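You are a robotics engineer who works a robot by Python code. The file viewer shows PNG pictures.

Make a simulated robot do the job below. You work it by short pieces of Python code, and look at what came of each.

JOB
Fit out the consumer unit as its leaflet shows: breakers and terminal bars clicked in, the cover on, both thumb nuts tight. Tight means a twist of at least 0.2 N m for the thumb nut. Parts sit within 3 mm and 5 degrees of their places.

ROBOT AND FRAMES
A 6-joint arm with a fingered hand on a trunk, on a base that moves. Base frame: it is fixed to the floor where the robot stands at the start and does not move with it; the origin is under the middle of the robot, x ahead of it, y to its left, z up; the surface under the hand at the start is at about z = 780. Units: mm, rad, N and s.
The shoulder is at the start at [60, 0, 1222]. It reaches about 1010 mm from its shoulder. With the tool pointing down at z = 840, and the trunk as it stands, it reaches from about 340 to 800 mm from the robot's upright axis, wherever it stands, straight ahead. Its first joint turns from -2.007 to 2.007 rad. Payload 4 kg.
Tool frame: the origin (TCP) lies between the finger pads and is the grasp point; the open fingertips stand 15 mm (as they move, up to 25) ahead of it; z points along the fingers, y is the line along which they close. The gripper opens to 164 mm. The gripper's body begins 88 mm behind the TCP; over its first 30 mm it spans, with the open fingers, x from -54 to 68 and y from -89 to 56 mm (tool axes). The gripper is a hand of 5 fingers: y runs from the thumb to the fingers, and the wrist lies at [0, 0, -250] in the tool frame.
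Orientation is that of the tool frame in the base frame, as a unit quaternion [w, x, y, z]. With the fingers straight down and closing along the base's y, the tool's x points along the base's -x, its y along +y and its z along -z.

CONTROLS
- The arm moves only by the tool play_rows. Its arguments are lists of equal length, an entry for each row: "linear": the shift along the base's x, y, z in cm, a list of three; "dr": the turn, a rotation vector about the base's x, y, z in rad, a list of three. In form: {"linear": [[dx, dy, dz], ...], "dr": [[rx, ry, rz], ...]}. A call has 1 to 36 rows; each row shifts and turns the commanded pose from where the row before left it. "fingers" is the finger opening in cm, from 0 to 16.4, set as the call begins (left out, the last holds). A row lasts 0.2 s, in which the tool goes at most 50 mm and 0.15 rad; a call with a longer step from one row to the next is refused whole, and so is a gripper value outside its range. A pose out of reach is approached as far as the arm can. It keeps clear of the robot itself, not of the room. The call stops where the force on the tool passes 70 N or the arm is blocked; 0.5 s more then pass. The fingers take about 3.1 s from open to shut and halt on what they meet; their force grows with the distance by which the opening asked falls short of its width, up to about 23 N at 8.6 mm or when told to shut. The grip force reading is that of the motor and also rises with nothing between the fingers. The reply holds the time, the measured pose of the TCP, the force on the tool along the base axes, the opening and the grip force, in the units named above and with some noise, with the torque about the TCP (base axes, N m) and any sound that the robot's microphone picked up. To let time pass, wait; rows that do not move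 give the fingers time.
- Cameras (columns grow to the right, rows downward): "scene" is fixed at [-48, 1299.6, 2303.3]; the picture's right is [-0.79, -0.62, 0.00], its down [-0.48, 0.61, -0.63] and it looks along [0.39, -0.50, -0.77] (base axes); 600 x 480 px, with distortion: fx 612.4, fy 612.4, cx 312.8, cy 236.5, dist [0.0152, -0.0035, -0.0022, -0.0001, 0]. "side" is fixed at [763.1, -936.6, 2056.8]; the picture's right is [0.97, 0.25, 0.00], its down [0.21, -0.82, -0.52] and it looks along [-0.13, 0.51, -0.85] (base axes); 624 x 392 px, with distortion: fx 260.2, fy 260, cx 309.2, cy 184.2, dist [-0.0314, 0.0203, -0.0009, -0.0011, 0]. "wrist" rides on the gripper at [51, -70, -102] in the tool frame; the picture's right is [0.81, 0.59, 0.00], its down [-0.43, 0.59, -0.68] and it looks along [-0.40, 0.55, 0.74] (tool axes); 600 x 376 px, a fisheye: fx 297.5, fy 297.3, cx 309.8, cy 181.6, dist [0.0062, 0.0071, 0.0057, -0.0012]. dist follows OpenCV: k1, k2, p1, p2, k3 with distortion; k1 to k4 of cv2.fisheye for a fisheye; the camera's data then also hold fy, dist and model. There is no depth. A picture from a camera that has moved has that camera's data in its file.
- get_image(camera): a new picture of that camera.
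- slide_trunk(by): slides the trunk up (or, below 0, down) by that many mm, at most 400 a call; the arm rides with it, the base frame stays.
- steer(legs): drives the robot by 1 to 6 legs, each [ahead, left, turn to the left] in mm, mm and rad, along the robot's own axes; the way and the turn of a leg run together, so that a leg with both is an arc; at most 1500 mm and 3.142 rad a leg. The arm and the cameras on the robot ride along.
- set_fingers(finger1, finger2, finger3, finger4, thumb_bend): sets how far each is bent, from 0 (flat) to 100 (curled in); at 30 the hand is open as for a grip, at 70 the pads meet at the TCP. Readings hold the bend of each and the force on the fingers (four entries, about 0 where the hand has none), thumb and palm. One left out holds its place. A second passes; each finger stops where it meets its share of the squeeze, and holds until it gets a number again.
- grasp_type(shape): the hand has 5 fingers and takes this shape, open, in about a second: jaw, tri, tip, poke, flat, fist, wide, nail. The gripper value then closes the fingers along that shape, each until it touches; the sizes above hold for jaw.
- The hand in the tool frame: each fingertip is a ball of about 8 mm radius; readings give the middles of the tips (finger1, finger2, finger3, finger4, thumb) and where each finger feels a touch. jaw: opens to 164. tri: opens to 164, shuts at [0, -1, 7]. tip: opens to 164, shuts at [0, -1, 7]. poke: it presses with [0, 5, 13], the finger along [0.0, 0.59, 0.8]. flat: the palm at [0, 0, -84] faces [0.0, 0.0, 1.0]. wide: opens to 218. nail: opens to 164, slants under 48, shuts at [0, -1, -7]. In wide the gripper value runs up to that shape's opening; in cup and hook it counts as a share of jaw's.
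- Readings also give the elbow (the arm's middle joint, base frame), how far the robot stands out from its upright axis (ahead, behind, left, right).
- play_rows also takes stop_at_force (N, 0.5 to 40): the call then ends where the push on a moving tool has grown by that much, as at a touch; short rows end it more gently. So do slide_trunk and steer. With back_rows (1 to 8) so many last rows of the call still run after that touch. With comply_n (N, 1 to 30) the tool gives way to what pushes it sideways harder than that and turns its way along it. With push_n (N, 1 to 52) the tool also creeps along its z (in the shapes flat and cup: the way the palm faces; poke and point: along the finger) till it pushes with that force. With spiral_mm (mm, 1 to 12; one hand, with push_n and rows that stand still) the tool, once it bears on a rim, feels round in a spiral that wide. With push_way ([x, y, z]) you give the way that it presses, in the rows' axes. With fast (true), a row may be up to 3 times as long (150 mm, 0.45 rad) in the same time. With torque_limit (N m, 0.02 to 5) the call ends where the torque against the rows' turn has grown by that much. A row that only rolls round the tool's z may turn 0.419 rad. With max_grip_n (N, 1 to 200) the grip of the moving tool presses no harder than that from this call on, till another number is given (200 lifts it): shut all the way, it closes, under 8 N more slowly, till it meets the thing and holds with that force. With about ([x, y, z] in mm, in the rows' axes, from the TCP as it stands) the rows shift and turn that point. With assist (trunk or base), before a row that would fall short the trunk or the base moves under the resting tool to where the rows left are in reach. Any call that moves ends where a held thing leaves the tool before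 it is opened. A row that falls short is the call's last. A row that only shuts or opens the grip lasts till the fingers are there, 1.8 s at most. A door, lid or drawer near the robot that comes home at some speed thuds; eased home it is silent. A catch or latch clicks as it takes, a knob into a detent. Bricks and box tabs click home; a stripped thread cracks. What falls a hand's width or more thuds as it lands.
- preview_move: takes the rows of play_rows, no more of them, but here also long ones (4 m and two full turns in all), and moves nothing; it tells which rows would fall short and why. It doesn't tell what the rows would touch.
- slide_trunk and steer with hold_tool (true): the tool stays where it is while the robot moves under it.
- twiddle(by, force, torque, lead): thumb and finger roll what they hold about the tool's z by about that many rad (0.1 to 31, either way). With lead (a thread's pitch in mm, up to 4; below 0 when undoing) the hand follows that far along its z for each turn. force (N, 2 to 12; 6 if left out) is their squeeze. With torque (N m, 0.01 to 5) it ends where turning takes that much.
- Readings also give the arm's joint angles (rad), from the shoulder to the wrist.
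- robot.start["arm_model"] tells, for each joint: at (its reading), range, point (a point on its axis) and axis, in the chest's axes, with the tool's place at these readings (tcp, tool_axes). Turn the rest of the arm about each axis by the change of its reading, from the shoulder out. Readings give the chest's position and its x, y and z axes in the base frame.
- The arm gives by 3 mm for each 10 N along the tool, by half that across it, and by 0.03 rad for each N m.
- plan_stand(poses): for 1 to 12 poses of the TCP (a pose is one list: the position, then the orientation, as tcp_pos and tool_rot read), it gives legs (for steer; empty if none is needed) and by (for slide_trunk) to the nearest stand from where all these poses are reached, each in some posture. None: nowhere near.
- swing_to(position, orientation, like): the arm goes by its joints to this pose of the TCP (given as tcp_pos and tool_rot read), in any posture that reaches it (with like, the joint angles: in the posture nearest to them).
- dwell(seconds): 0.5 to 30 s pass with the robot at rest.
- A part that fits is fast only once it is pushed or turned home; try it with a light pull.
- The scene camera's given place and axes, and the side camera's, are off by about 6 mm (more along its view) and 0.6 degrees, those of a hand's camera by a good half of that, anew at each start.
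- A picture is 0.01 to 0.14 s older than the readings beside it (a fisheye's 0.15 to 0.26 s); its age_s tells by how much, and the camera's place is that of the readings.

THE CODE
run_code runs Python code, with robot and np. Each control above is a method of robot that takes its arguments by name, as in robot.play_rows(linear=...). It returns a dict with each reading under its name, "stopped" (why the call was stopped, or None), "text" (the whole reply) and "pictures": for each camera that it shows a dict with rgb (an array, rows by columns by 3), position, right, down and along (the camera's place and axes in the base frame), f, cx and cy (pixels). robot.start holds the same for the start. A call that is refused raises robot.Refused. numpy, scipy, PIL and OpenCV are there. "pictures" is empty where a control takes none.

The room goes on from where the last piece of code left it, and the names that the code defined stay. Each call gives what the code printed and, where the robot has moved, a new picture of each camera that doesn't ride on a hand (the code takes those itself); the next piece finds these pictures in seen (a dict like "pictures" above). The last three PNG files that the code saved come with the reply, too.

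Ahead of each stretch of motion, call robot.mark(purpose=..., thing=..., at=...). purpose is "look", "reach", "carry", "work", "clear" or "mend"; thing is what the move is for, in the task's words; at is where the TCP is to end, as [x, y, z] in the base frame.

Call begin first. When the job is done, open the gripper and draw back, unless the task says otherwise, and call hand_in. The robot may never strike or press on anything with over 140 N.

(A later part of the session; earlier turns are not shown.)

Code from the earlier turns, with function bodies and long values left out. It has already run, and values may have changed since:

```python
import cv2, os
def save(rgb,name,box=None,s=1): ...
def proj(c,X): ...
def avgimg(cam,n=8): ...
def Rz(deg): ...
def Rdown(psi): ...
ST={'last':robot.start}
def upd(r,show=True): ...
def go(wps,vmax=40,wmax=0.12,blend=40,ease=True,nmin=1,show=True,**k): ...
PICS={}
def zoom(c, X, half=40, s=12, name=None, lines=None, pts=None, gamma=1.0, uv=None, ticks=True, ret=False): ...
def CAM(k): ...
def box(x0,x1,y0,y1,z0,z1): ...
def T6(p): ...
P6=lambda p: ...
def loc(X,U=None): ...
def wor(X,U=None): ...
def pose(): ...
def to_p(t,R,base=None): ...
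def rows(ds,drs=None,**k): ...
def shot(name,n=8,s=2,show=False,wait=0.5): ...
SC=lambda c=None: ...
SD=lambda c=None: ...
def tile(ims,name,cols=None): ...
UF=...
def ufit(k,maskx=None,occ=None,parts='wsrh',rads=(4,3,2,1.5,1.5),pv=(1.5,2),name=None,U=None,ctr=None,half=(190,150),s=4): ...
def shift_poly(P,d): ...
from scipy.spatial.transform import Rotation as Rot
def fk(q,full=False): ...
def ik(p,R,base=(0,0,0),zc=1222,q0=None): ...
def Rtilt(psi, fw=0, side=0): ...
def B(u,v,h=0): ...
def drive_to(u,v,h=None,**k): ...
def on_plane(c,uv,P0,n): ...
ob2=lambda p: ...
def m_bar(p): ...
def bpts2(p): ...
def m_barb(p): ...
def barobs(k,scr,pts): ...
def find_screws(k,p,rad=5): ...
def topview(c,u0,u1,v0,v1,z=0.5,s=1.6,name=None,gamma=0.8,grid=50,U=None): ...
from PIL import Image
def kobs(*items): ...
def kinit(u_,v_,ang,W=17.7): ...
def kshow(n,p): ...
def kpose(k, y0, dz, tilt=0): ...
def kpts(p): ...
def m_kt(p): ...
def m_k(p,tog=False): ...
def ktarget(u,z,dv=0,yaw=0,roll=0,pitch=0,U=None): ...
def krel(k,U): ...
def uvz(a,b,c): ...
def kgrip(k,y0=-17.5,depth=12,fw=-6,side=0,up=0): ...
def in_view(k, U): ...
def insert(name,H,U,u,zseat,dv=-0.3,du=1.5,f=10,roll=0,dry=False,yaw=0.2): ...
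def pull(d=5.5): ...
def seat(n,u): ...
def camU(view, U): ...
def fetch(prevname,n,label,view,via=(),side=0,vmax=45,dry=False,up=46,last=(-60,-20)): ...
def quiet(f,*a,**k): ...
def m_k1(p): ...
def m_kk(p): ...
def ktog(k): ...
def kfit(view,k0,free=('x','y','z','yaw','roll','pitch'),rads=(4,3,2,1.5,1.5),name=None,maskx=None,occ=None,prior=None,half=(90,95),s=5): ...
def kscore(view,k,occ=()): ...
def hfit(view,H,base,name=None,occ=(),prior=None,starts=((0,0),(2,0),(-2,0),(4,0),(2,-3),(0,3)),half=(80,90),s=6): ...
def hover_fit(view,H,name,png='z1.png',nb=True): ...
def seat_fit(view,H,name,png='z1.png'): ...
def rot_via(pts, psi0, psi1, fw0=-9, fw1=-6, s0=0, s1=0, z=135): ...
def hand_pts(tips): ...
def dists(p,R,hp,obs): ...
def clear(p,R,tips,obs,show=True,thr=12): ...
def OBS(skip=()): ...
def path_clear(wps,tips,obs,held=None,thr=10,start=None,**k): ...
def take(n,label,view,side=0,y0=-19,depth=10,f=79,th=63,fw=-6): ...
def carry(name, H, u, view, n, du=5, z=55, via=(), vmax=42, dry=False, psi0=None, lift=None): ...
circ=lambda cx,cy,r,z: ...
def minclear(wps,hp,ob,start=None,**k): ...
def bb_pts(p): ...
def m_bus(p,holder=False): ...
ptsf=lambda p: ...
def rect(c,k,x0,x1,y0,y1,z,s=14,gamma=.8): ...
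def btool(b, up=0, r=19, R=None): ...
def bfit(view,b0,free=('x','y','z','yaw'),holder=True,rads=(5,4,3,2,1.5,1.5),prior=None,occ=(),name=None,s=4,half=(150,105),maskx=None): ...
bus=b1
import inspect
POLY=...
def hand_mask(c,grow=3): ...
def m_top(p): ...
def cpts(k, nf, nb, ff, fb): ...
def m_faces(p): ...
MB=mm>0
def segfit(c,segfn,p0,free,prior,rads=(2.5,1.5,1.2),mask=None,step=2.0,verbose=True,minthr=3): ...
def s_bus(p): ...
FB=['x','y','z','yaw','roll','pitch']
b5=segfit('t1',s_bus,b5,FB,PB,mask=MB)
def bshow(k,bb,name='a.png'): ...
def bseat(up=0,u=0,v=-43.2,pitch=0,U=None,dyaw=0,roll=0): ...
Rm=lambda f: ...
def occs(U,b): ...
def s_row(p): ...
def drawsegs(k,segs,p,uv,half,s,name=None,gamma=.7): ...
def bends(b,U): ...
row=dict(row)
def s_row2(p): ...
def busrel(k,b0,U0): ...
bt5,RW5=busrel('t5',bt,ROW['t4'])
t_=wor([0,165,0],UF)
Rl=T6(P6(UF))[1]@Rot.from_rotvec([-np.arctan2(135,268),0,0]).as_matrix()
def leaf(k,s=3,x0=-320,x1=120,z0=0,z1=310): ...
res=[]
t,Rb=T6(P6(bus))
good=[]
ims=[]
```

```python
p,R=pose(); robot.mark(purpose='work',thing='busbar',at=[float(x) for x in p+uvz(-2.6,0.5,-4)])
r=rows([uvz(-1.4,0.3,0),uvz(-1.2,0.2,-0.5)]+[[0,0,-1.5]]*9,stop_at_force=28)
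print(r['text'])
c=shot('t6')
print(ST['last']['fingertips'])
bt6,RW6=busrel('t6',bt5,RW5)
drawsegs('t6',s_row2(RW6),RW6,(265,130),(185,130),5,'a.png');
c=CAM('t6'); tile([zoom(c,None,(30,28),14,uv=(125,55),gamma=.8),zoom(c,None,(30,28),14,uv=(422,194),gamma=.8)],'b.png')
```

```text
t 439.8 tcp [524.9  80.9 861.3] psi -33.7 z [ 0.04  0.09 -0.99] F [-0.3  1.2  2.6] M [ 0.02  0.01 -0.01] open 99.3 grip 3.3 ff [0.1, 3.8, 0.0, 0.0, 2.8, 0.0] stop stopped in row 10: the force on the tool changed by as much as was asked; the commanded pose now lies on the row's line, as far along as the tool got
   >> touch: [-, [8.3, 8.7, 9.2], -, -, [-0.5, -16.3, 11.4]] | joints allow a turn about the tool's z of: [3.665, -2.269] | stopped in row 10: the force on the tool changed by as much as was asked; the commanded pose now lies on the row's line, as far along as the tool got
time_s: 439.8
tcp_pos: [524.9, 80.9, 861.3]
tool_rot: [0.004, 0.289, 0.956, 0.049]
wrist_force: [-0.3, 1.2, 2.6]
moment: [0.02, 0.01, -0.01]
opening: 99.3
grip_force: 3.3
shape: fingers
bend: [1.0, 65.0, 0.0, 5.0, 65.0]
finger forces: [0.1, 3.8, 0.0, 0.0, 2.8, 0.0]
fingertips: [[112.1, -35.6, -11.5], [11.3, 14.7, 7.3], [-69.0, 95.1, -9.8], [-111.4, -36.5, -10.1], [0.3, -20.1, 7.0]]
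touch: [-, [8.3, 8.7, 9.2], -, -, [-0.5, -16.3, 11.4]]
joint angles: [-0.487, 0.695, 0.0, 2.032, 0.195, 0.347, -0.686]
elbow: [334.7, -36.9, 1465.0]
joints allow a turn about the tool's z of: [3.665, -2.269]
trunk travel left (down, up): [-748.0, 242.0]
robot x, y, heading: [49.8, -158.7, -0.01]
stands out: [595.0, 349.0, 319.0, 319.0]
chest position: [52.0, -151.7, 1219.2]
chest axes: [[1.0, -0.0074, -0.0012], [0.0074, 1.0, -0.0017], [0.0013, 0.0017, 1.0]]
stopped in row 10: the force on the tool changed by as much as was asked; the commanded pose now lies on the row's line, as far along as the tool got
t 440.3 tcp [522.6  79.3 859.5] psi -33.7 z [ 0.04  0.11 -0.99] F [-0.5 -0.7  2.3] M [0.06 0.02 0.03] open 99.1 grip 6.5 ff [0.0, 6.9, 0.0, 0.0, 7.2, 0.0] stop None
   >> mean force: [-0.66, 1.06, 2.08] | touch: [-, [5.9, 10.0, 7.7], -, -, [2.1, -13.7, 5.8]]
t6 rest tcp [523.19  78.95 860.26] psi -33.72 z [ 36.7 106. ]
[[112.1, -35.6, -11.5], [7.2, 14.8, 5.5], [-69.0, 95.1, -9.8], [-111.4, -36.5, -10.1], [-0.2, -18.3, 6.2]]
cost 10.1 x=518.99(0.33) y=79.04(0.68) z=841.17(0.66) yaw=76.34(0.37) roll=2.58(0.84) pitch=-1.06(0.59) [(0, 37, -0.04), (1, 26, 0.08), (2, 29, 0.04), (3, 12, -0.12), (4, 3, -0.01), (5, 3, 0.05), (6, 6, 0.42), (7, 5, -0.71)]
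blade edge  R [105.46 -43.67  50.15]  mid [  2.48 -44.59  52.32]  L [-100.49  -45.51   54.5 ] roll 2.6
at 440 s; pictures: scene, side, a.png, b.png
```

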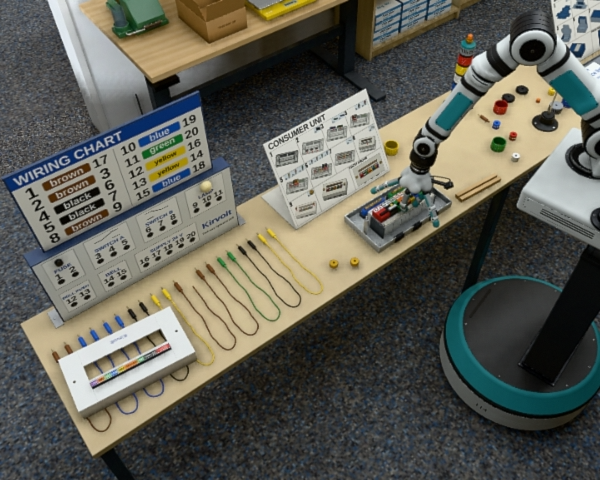

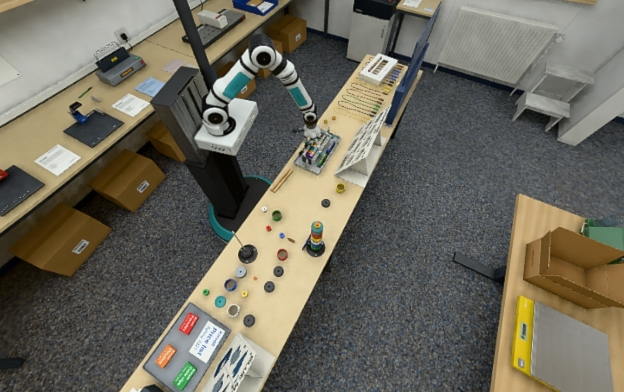

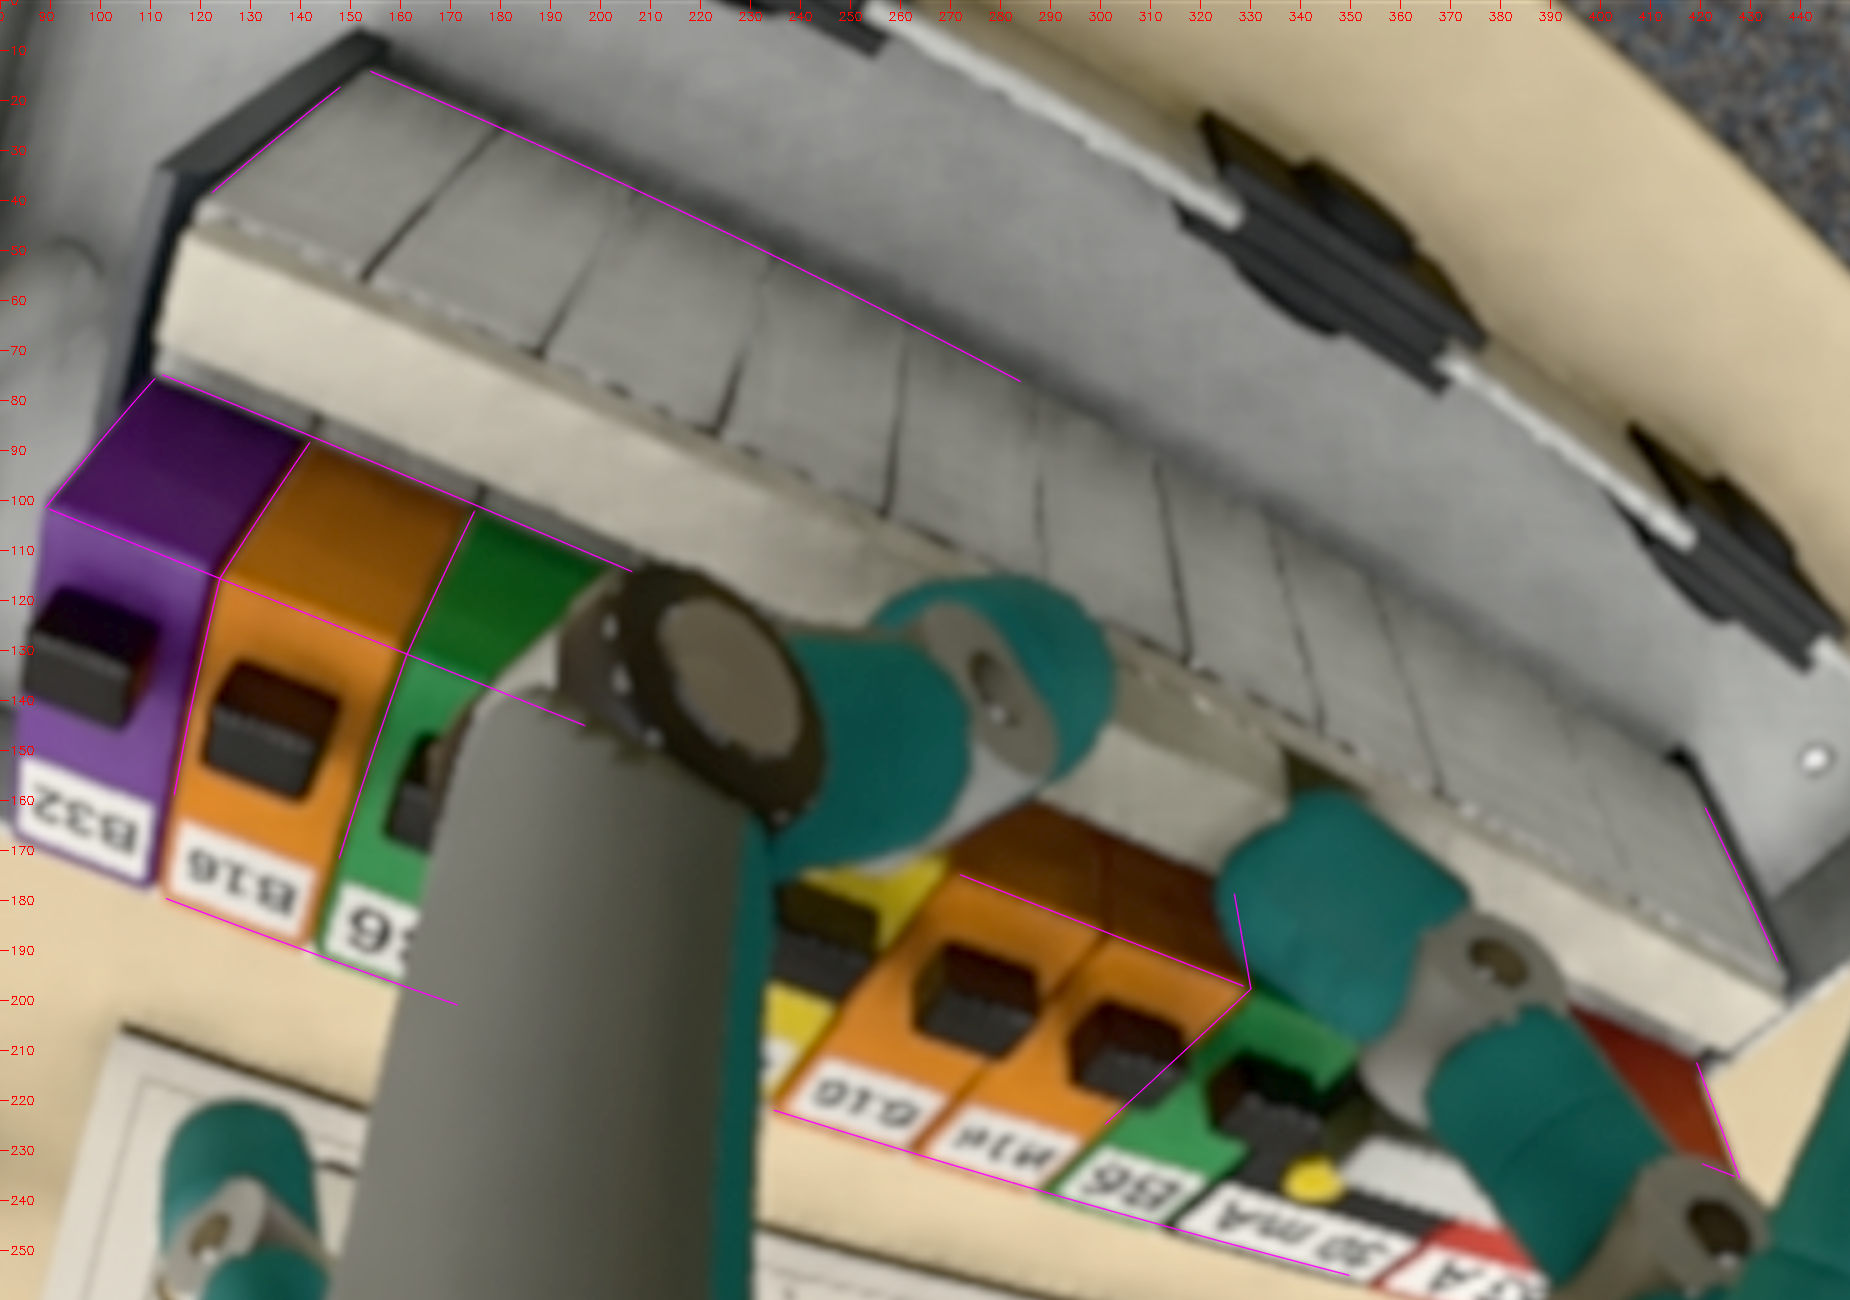

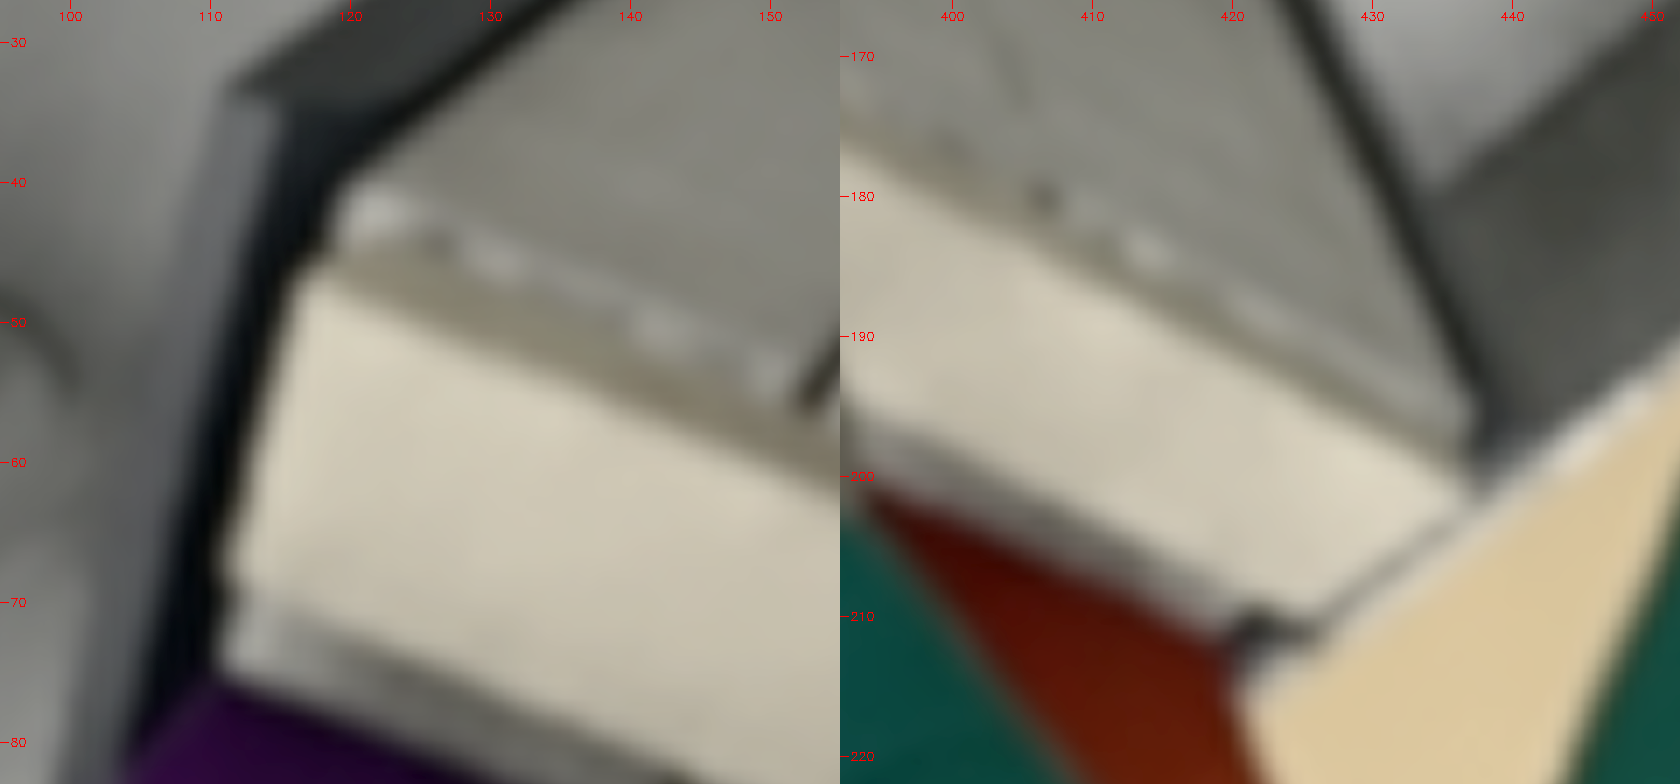

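```python
p,R=pose(); pu=wor([-25,-75,175],UF); Ru=Rdown(-50)
robot.mark(purpose='clear',thing='busbar',at=[float(x) for x in pu])
upd(robot.set_fingers(finger2=58,thumb_bend=58))
print(ST['last']['fingertips'])
path_clear([(p+[0,0,35],R),(pu,Ru)],ST['last']['fingertips'],OBS(),thr=10,vmax=25,blend=25)
go([(p+[0,0,35],R),(pu,Ru)],vmax=25,wmax=0.08,blend=25)
c=shot('t7',show=True)
```

```text
t 441.6 tcp [522.5  80.3 861.5] psi -33.9 z [ 0.03  0.1  -0.99] F [-2.3 -2.2  7.5] M [-0.24  0.16  0.  ] open 98.2 grip 3.8 ff [0.1, 0.0, 0.1, 0.0, 8.0, 0.1] stop None
   >> mean force: [-0.37, -0.45, 2.63] | touch: [-, -, -, -, [-4.2, -34.7, 16.0]]
[[112.1, -35.6, -11.5], [20.1, 28.7, 5.8], [-69.0, 95.1, -9.8], [-111.4, -36.5, -10.1], [-0.9, -33.1, 6.5]]
path: [] of 6
t 443.3 tcp [496.3 110.5 954.4] psi -49.9 z [ 0. -0. -1.] F [-0.4  0.9  0.1] M [ 0.    0.02 -0.02] open 98.1 grip 0.0 ff [0.0, 0.1, 0.0, 0.1, 0.0, 0.1] stop None
   >> joints allow a turn about the tool's z of: [2.967, -2.793]
t 443.8 tcp [496.5 110.3 953.9] psi -49.8 z [ 0. -0. -1.] F [-0.1  0.3 -0.1] M [ 0.02 -0.02  0.02] open 98.1 grip 0.1 ff [0.0, 0.0, 0.0, 0.0, 0.1, 0.0] stop None
   >> mean force: [-0.38, -0.18, 0.31]
t7 rest tcp [496.28 109.81 952.87] psi -49.81 z [3.  0.8]
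at 444 s; pictures: scene, side, t7.png
```

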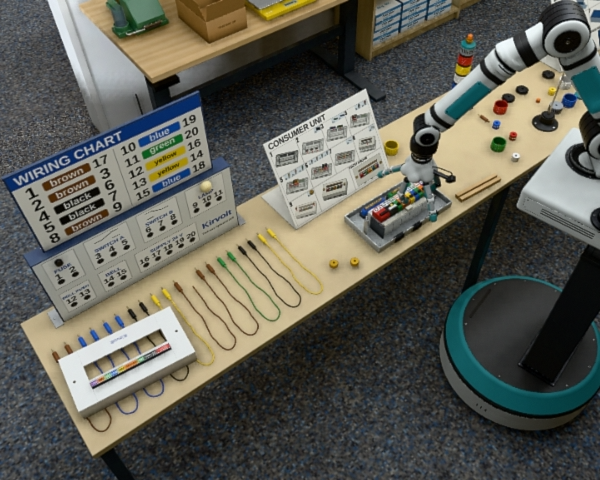

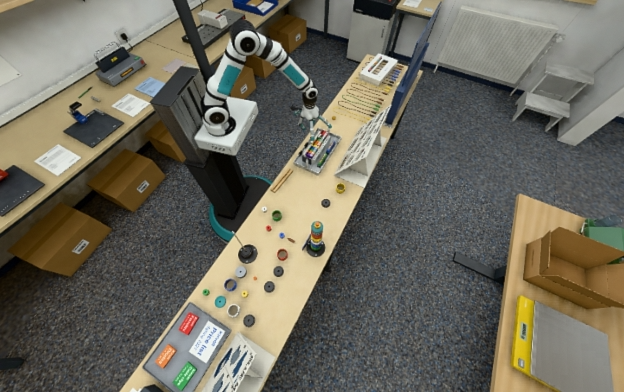

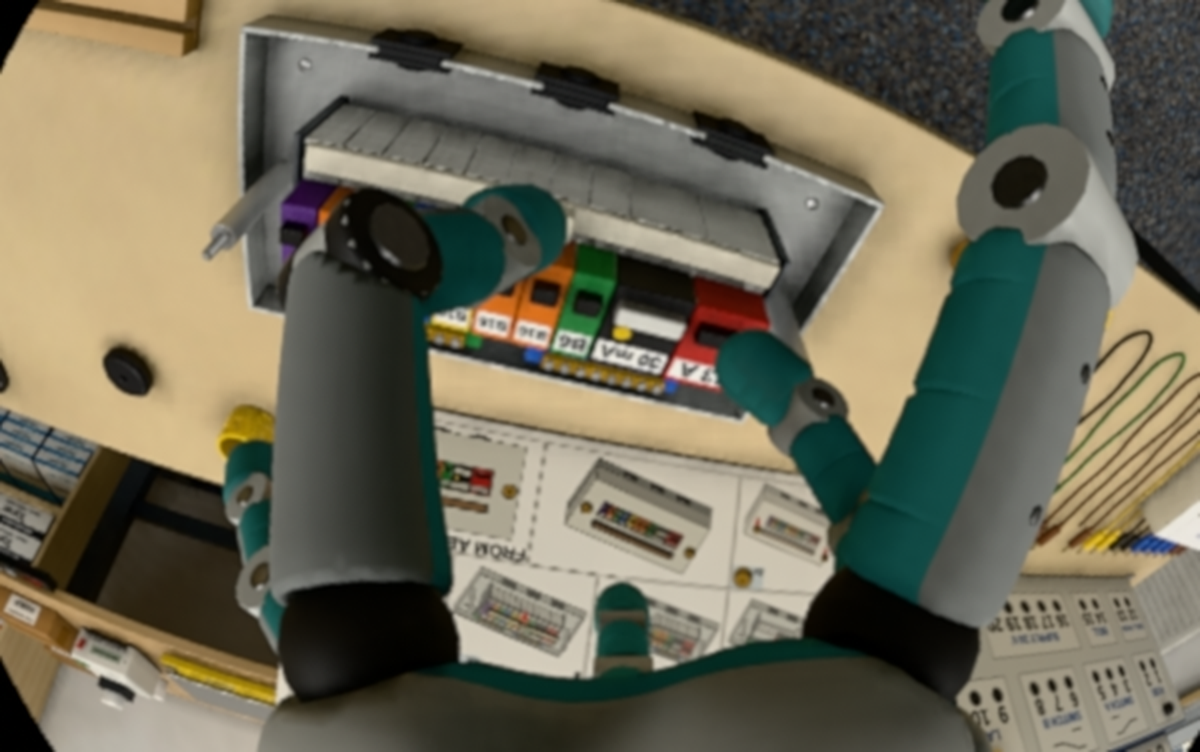

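```python
MBg=MB.copy()
m7=np.zeros((376,600),np.uint8)
for q in [[(133,300),(138,132),(160,112),(166,96),(186,91),(210,102),(230,100),(245,89),(270,90),(286,105),(284,128),(250,150),(214,160),(228,300),(230,376),(130,376)],
          [(356,182),(364,166),(384,163),(408,180),(426,190),(440,232),(440,300),(400,280),(385,225),(360,200)],POLY[2],POLY[3],POLY[4],POLY[5]]: cv2.fillPoly(m7,[np.array(q,np.int32)],1)
MB=cv2.dilate(m7,np.ones((3,3),np.uint8))>0
U7=ufit('t7',occ=occs(UF,bseat(2)),parts='wsr')
def s_row3(p):
    f,H,G,nf=p['f'],p['Hs'],p['Gs'],-7.95-22
    S=[[(91,nf,G),(107,nf,G)],[(-35,nf,G),(-1,nf,G)],[(-106,nf,G),(-74,nf,G)],[(-80,nf+44,G),(30,nf+44,G)]]
    S+=[[(107.85,f,H-3),(107.85,f,H-36)],[(-107.85,f,H-3),(-107.85,f,H-36)],[(107.35,nf,H+3),(107.35,nf,G)],[(90,nf,H+3),(90,nf,G)],[(-18,nf,H+3),(-18,nf,G)],[(-18,nf,G),(-18,nf+28,G)],[(-36,nf,H+3),(-36,nf,G)],[(-72,nf,H+3),(-72,nf,G)],[(-72,nf,G),(-72,nf+28,G)],[(-107.35,nf,H+3),(-107.35,nf,G)],[(-107,f,14.2),(107,f,14.2)]]
    return S
r_=dict(row); r_.update({a:U7[a] for a in FB})
RW7=segfit('t7',s_row3,r_,FB,dict(x=2,y=2,z=2,yaw=.3,roll=.3,pitch=.3),mask=MB,rads=(3,2,1.5,1.2))
print({a:round(RW7[a]-U7[a],2) for a in FB},loc(np.array(CAM('t7')['position']),RW7))
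for Ltrue in(207.2,210,212,214,216,218):
    sc=Ltrue/207.2; o=[]
    for k,Rw,m_,b0 in(('t5',RW5,MBg,bt5),('t6',RW6,MBg,bt6),('t7',RW7,MB,None)):
        bb=dict(b5,**{a:b5[a]*sc for a in('L','W','H','h','w','l')})
        tu,Ru=T6(P6(Rw)); bb=to_p(tu+Ru@[2,-44,63.2-(sc-1)*118],Ru@Rz(180),bb)
        bb=segfit(k,lambda p:s_bus(p)[:6],bb,['x','y','z','yaw'],dict(x=5,y=5,z=5,yaw=1),mask=m_,rads=(4,3,2,1.5,1.2),verbose=False)
        t,R=T6(P6(bb)); o.append((Ru.T@(t+R@[0,0,bb['H']]-tu)).round(2))
    print(Ltrue,o)
im=drawsegs('t7',s_row3(RW7),RW7,(265,120),(150,85),6)
Image.fromarray(im).save('a.png')
zoom(CAM('t7'),None,(150,85),6,uv=(265,120),gamma=.7,name='b.png');
```

```text
n [255] cost 9.4 
    t7 [-0.64  0.26  0.46 -0.12  0.04 -0.35]
cost 35.6 x=562.06(0.19) y=69.24(0.18) z=777.71(0.26) yaw=-104.18(0.09) roll=-0.16(0.16) pitch=-0.18(0.15) [(0, 6, 0.01), (1, 10, 0.12), (2, 14, 0.18), (3, 53, -0.16), (4, 14, 0.15), (5, 14, -0.17), (6, 6, 0.14), (7, 1, 0.12), (8, 8, 0.26), (9, 12, -0.19), (10, 8, 0.24), (11, 8, -0.46), (12, 12, 0.17), (13, 8, -0.28), (14, 88, 0.19)]
{'x': np.float64(0.6), 'y': np.float64(-0.32), 'z': np.float64(-1.67), 'yaw': np.float64(0.01), 'roll': np.float64(-0.17), 'pitch': np.float64(-0.17)} [   7.61 -161.96  281.73]
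207.2 [array([  2.67, -45.62,  67.21]), array([  3.29, -41.7 ,  62.37]), array([ -0.58, -45.62,  69.33])]
210 [array([  1.79, -44.65,  65.67]), array([  2.29, -40.98,  61.25]), array([ -0.71, -44.05,  66.46])]
212 [array([  1.64, -43.1 ,  63.22]), array([  4.05, -40.24,  60.11]), array([  0.64, -44.32,  66.94])]
214 [array([  2.37, -42.94,  62.95]), array([  3.43, -39.57,  59.05]), array([  0.56, -43.25,  64.97])]
216 [array([  1.75, -42.22,  61.82]), array([ -4.32, -52.56,  77.78]), array([  0.5 , -42.18,  63.04])]
218 [array([  1.14, -41.5 ,  60.7 ]), array([  0.55, -44.62,  61.45]), array([  0.44, -41.08,  61.03])]
b.png origin (115, 35) scale 6
at 444 s; pictures: a.png, b.png
```

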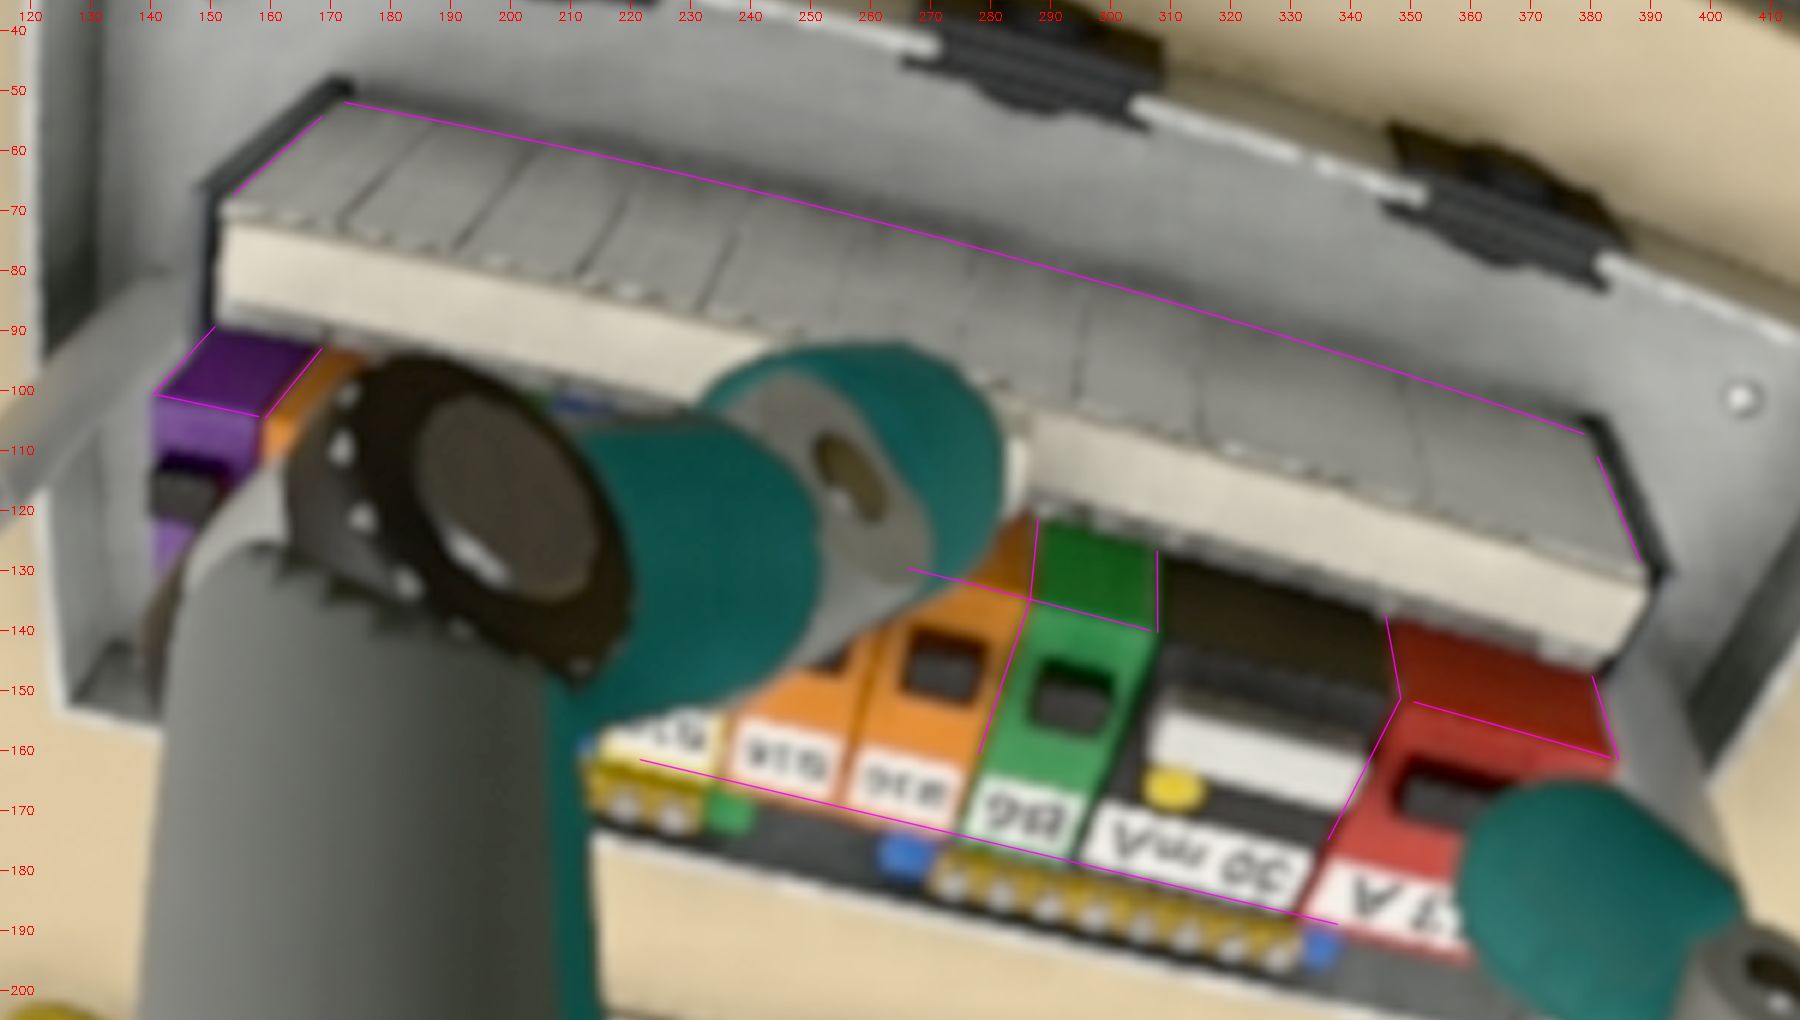

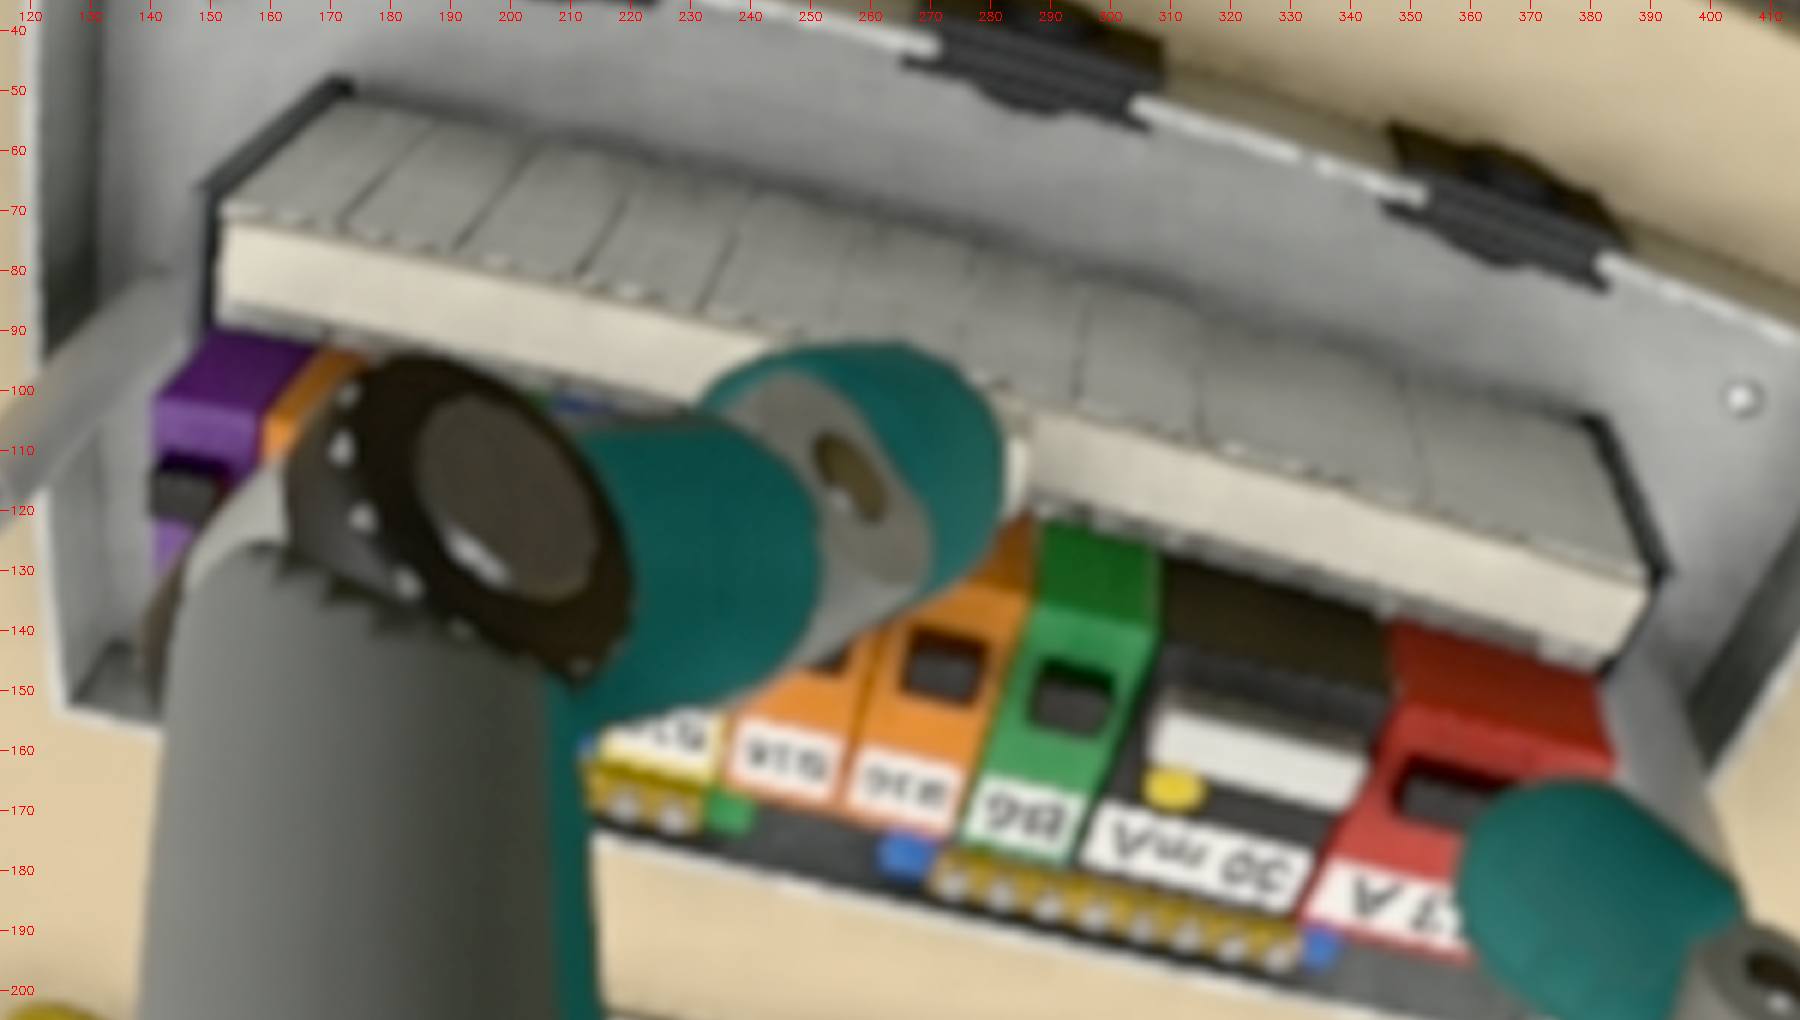

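```python
ST['busmask']=False
cc=wor([-950,50,40],UF)
res=[]
for k in PICS:
    c=CAM(k)
    if c.get('model')!='fisheye': continue
    u=proj(c,cc); d=np.linalg.norm(cc-c['position'])
    if 0<u[0]<600 and 0<u[1]<376 and (cc-c['position'])@np.array(c['along'])>0 and d<750: res.append((k,int(d),u.round().tolist()))
print(res)
save(CAM('g3a')['rgb'],'a.png',None,3)
S1=SC(avgimg('scene',12)); D1=SD(avgimg('side',12))
tile([zoom(S1,cc,(85,65),6,gamma=1.2),zoom(D1,cc,(32,32),12,gamma=1.2)],'b.png')
```

```text
[('g3a', 263, [398.0, 209.0])]
at 444 s; pictures: a.png, b.png
```

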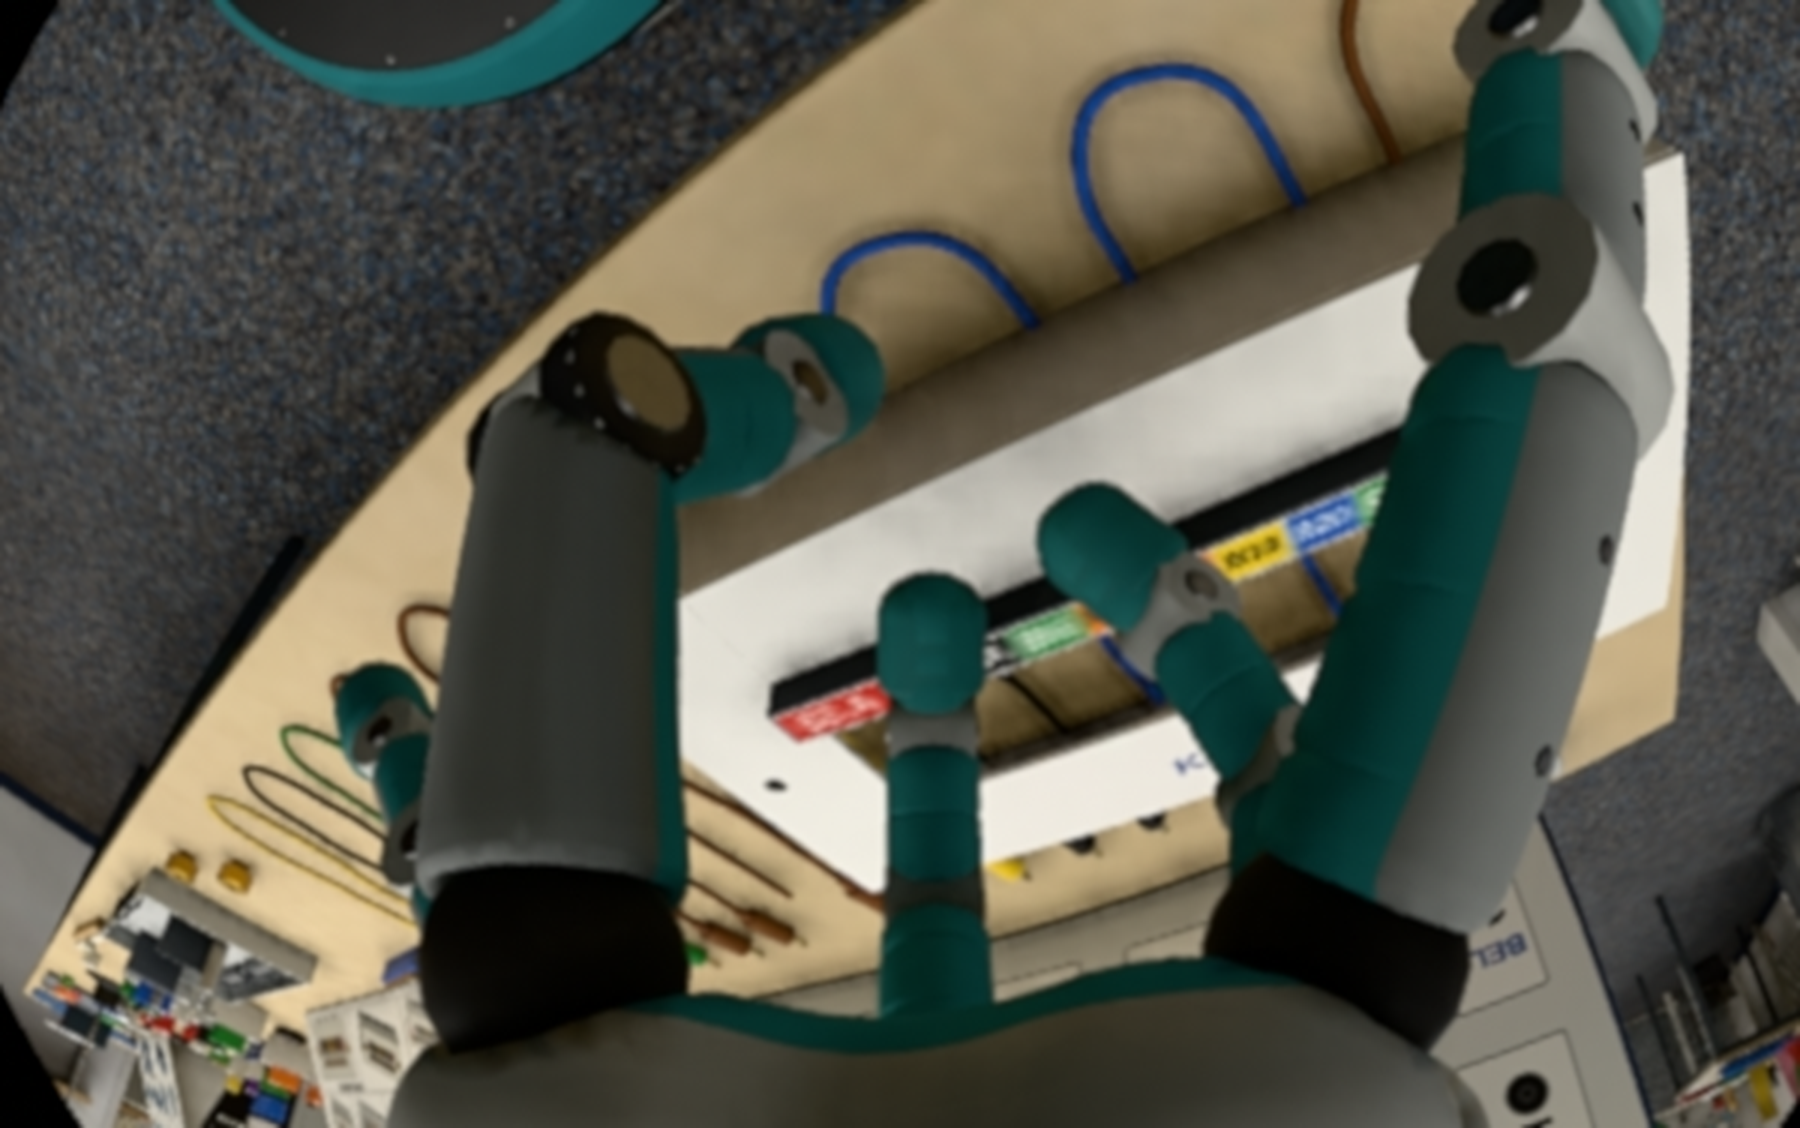

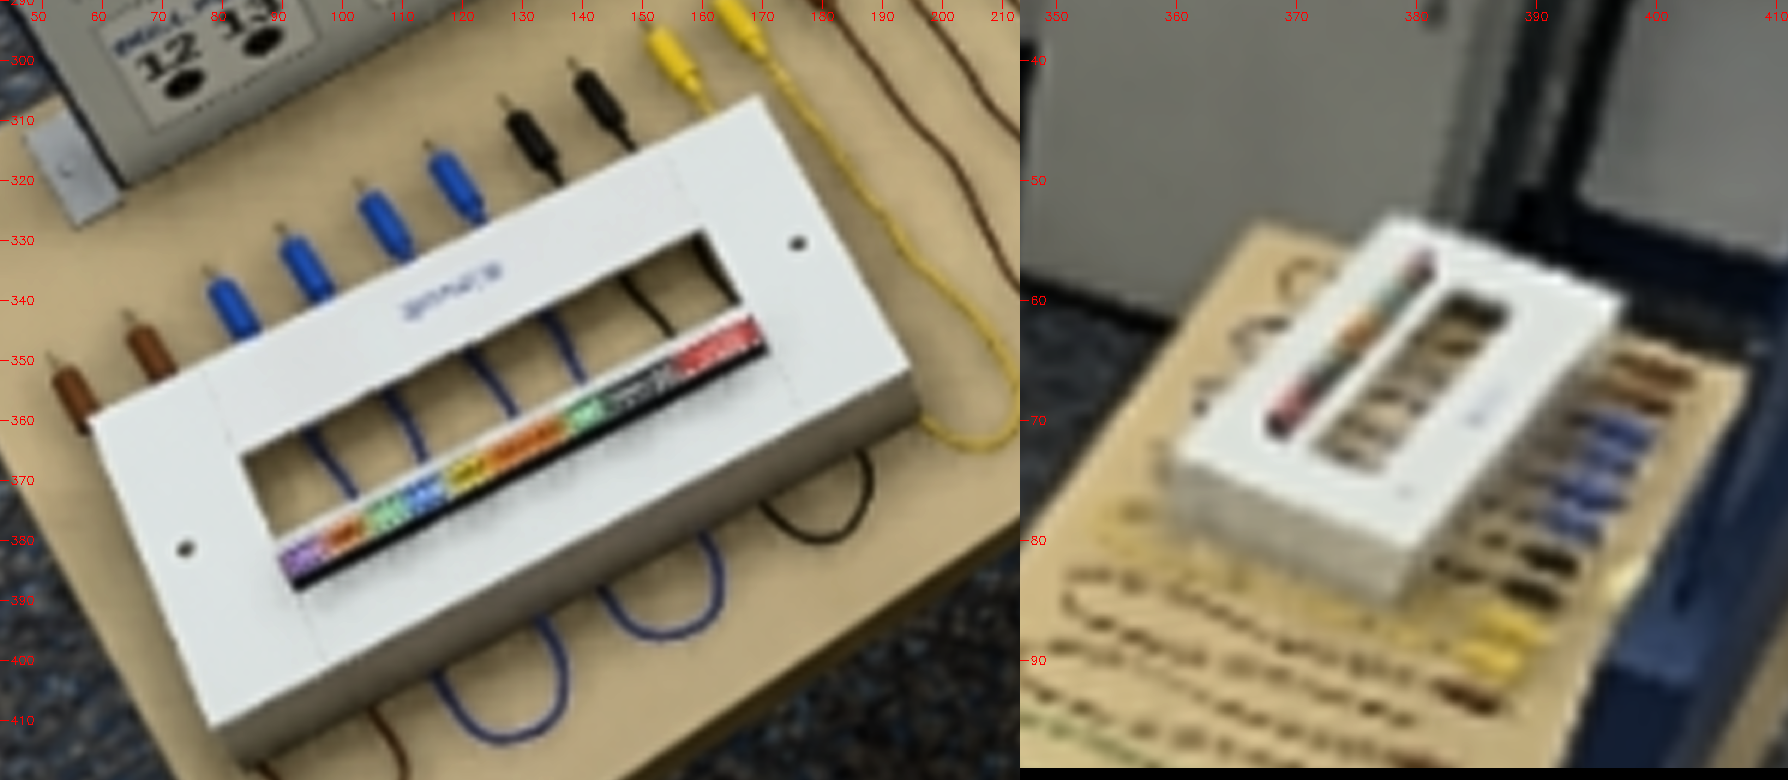

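```python
PICS['S1']=S1; PICS['D1']=D1
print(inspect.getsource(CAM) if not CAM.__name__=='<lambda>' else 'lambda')
def m_cov(p):
    L,W,H=p['L']/2,p['W']/2,p['H']; a,y0,y1,t=p['wl']/2,p['w0'],p['w1'],p['t']
    B=[box(-L,L,-W,y0,H-t,H),box(-L,L,y1,W,H-t,H),box(-L,-a,y0,y1,H-t,H),box(a,L,y0,y1,H-t,H)]
    return B
def s_cov(p,which='all'):
    L,W,H=p['L']/2,p['W']/2,p['H']; a,y0,y1=p['wl']/2,p['w0'],p['w1']; r,r0,r1,G=p['rl']/2,p['r0'],p['r1'],p['H']+p['rh']
    S=dict(tb=[(-L,W,H),(L,W,H)],tf=[(-L,-W,H),(L,-W,H)],tl=[(-L,-W,H),(-L,W,H)],tr=[(L,-W,H),(L,W,H)],
      wf=[(-a,y0,H),(a,y0,H)],wb=[(-a,y1,H),(a,y1,H)],wl=[(-a,y0,H),(-a,y1,H)],wr=[(a,y0,H),(a,y1,H)],
      rb0=[(-r,r1,H),(r,r1,H)],rb1=[(-r,r1,G),(r,r1,G)],rf0=[(-r,r0,H),(r,r0,H)],rf1=[(-r,r0,G),(r,r0,G)],rl=[(-r,r0,G),(-r,r1,G)],rr=[(r,r0,G),(r,r1,G)],
      bb=[(-L,W,0),(L,W,0)],bf=[(-L,-W,0),(L,-W,0)],bl=[(-L,-W,0),(-L,W,0)],br=[(L,-W,0),(L,W,0)])
    return [S[k] for k in (S if which=='all' else which.split())]
c0=wor([-948.5,48.5,0],UF)
cov=dict(x=c0[0],y=c0[1],z=780.5,yaw=UF['yaw']+180-5.5,roll=0,pitch=0,L=319,W=168.4,H=46,t=2.2,wl=218,w0=-31,w1=15,rl=216,r0=36,r1=50,rh=12,hx=142.8,hy=0.9)
def covshow(k,p,which,uv,half,s,gamma=1.0):
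    t,R=T6(P6(p)); return zoom(CAM(k),None,half,s,uv=uv,gamma=gamma,lines=[(t+R@np.array(a,float),t+R@np.array(b,float)) for a,b in s_cov(p,which)],pts=[t+R@[sx*p['hx'],p['hy'],p['H']] for sx in(-1,1)])
Image.fromarray(covshow('g3a',cov,'tb tf tl tr wf wl rb0 rb1 rf1 rl bb',(395,175),(185,135),5)).save('a.png')
tile([covshow('S1',cov,'tb tf tl tr wf wl wr rb0 rb1 rf1 rl rr bb',(128,362),(80,62),7),covshow('D1',cov,'tb tf tl tr wf wb wl wr rb1 rf1 rl rr bl',(378,68),(26,26),14)],'b.png')
```

```text
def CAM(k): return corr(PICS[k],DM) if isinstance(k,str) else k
at 444 s; pictures: a.png, b.png
```

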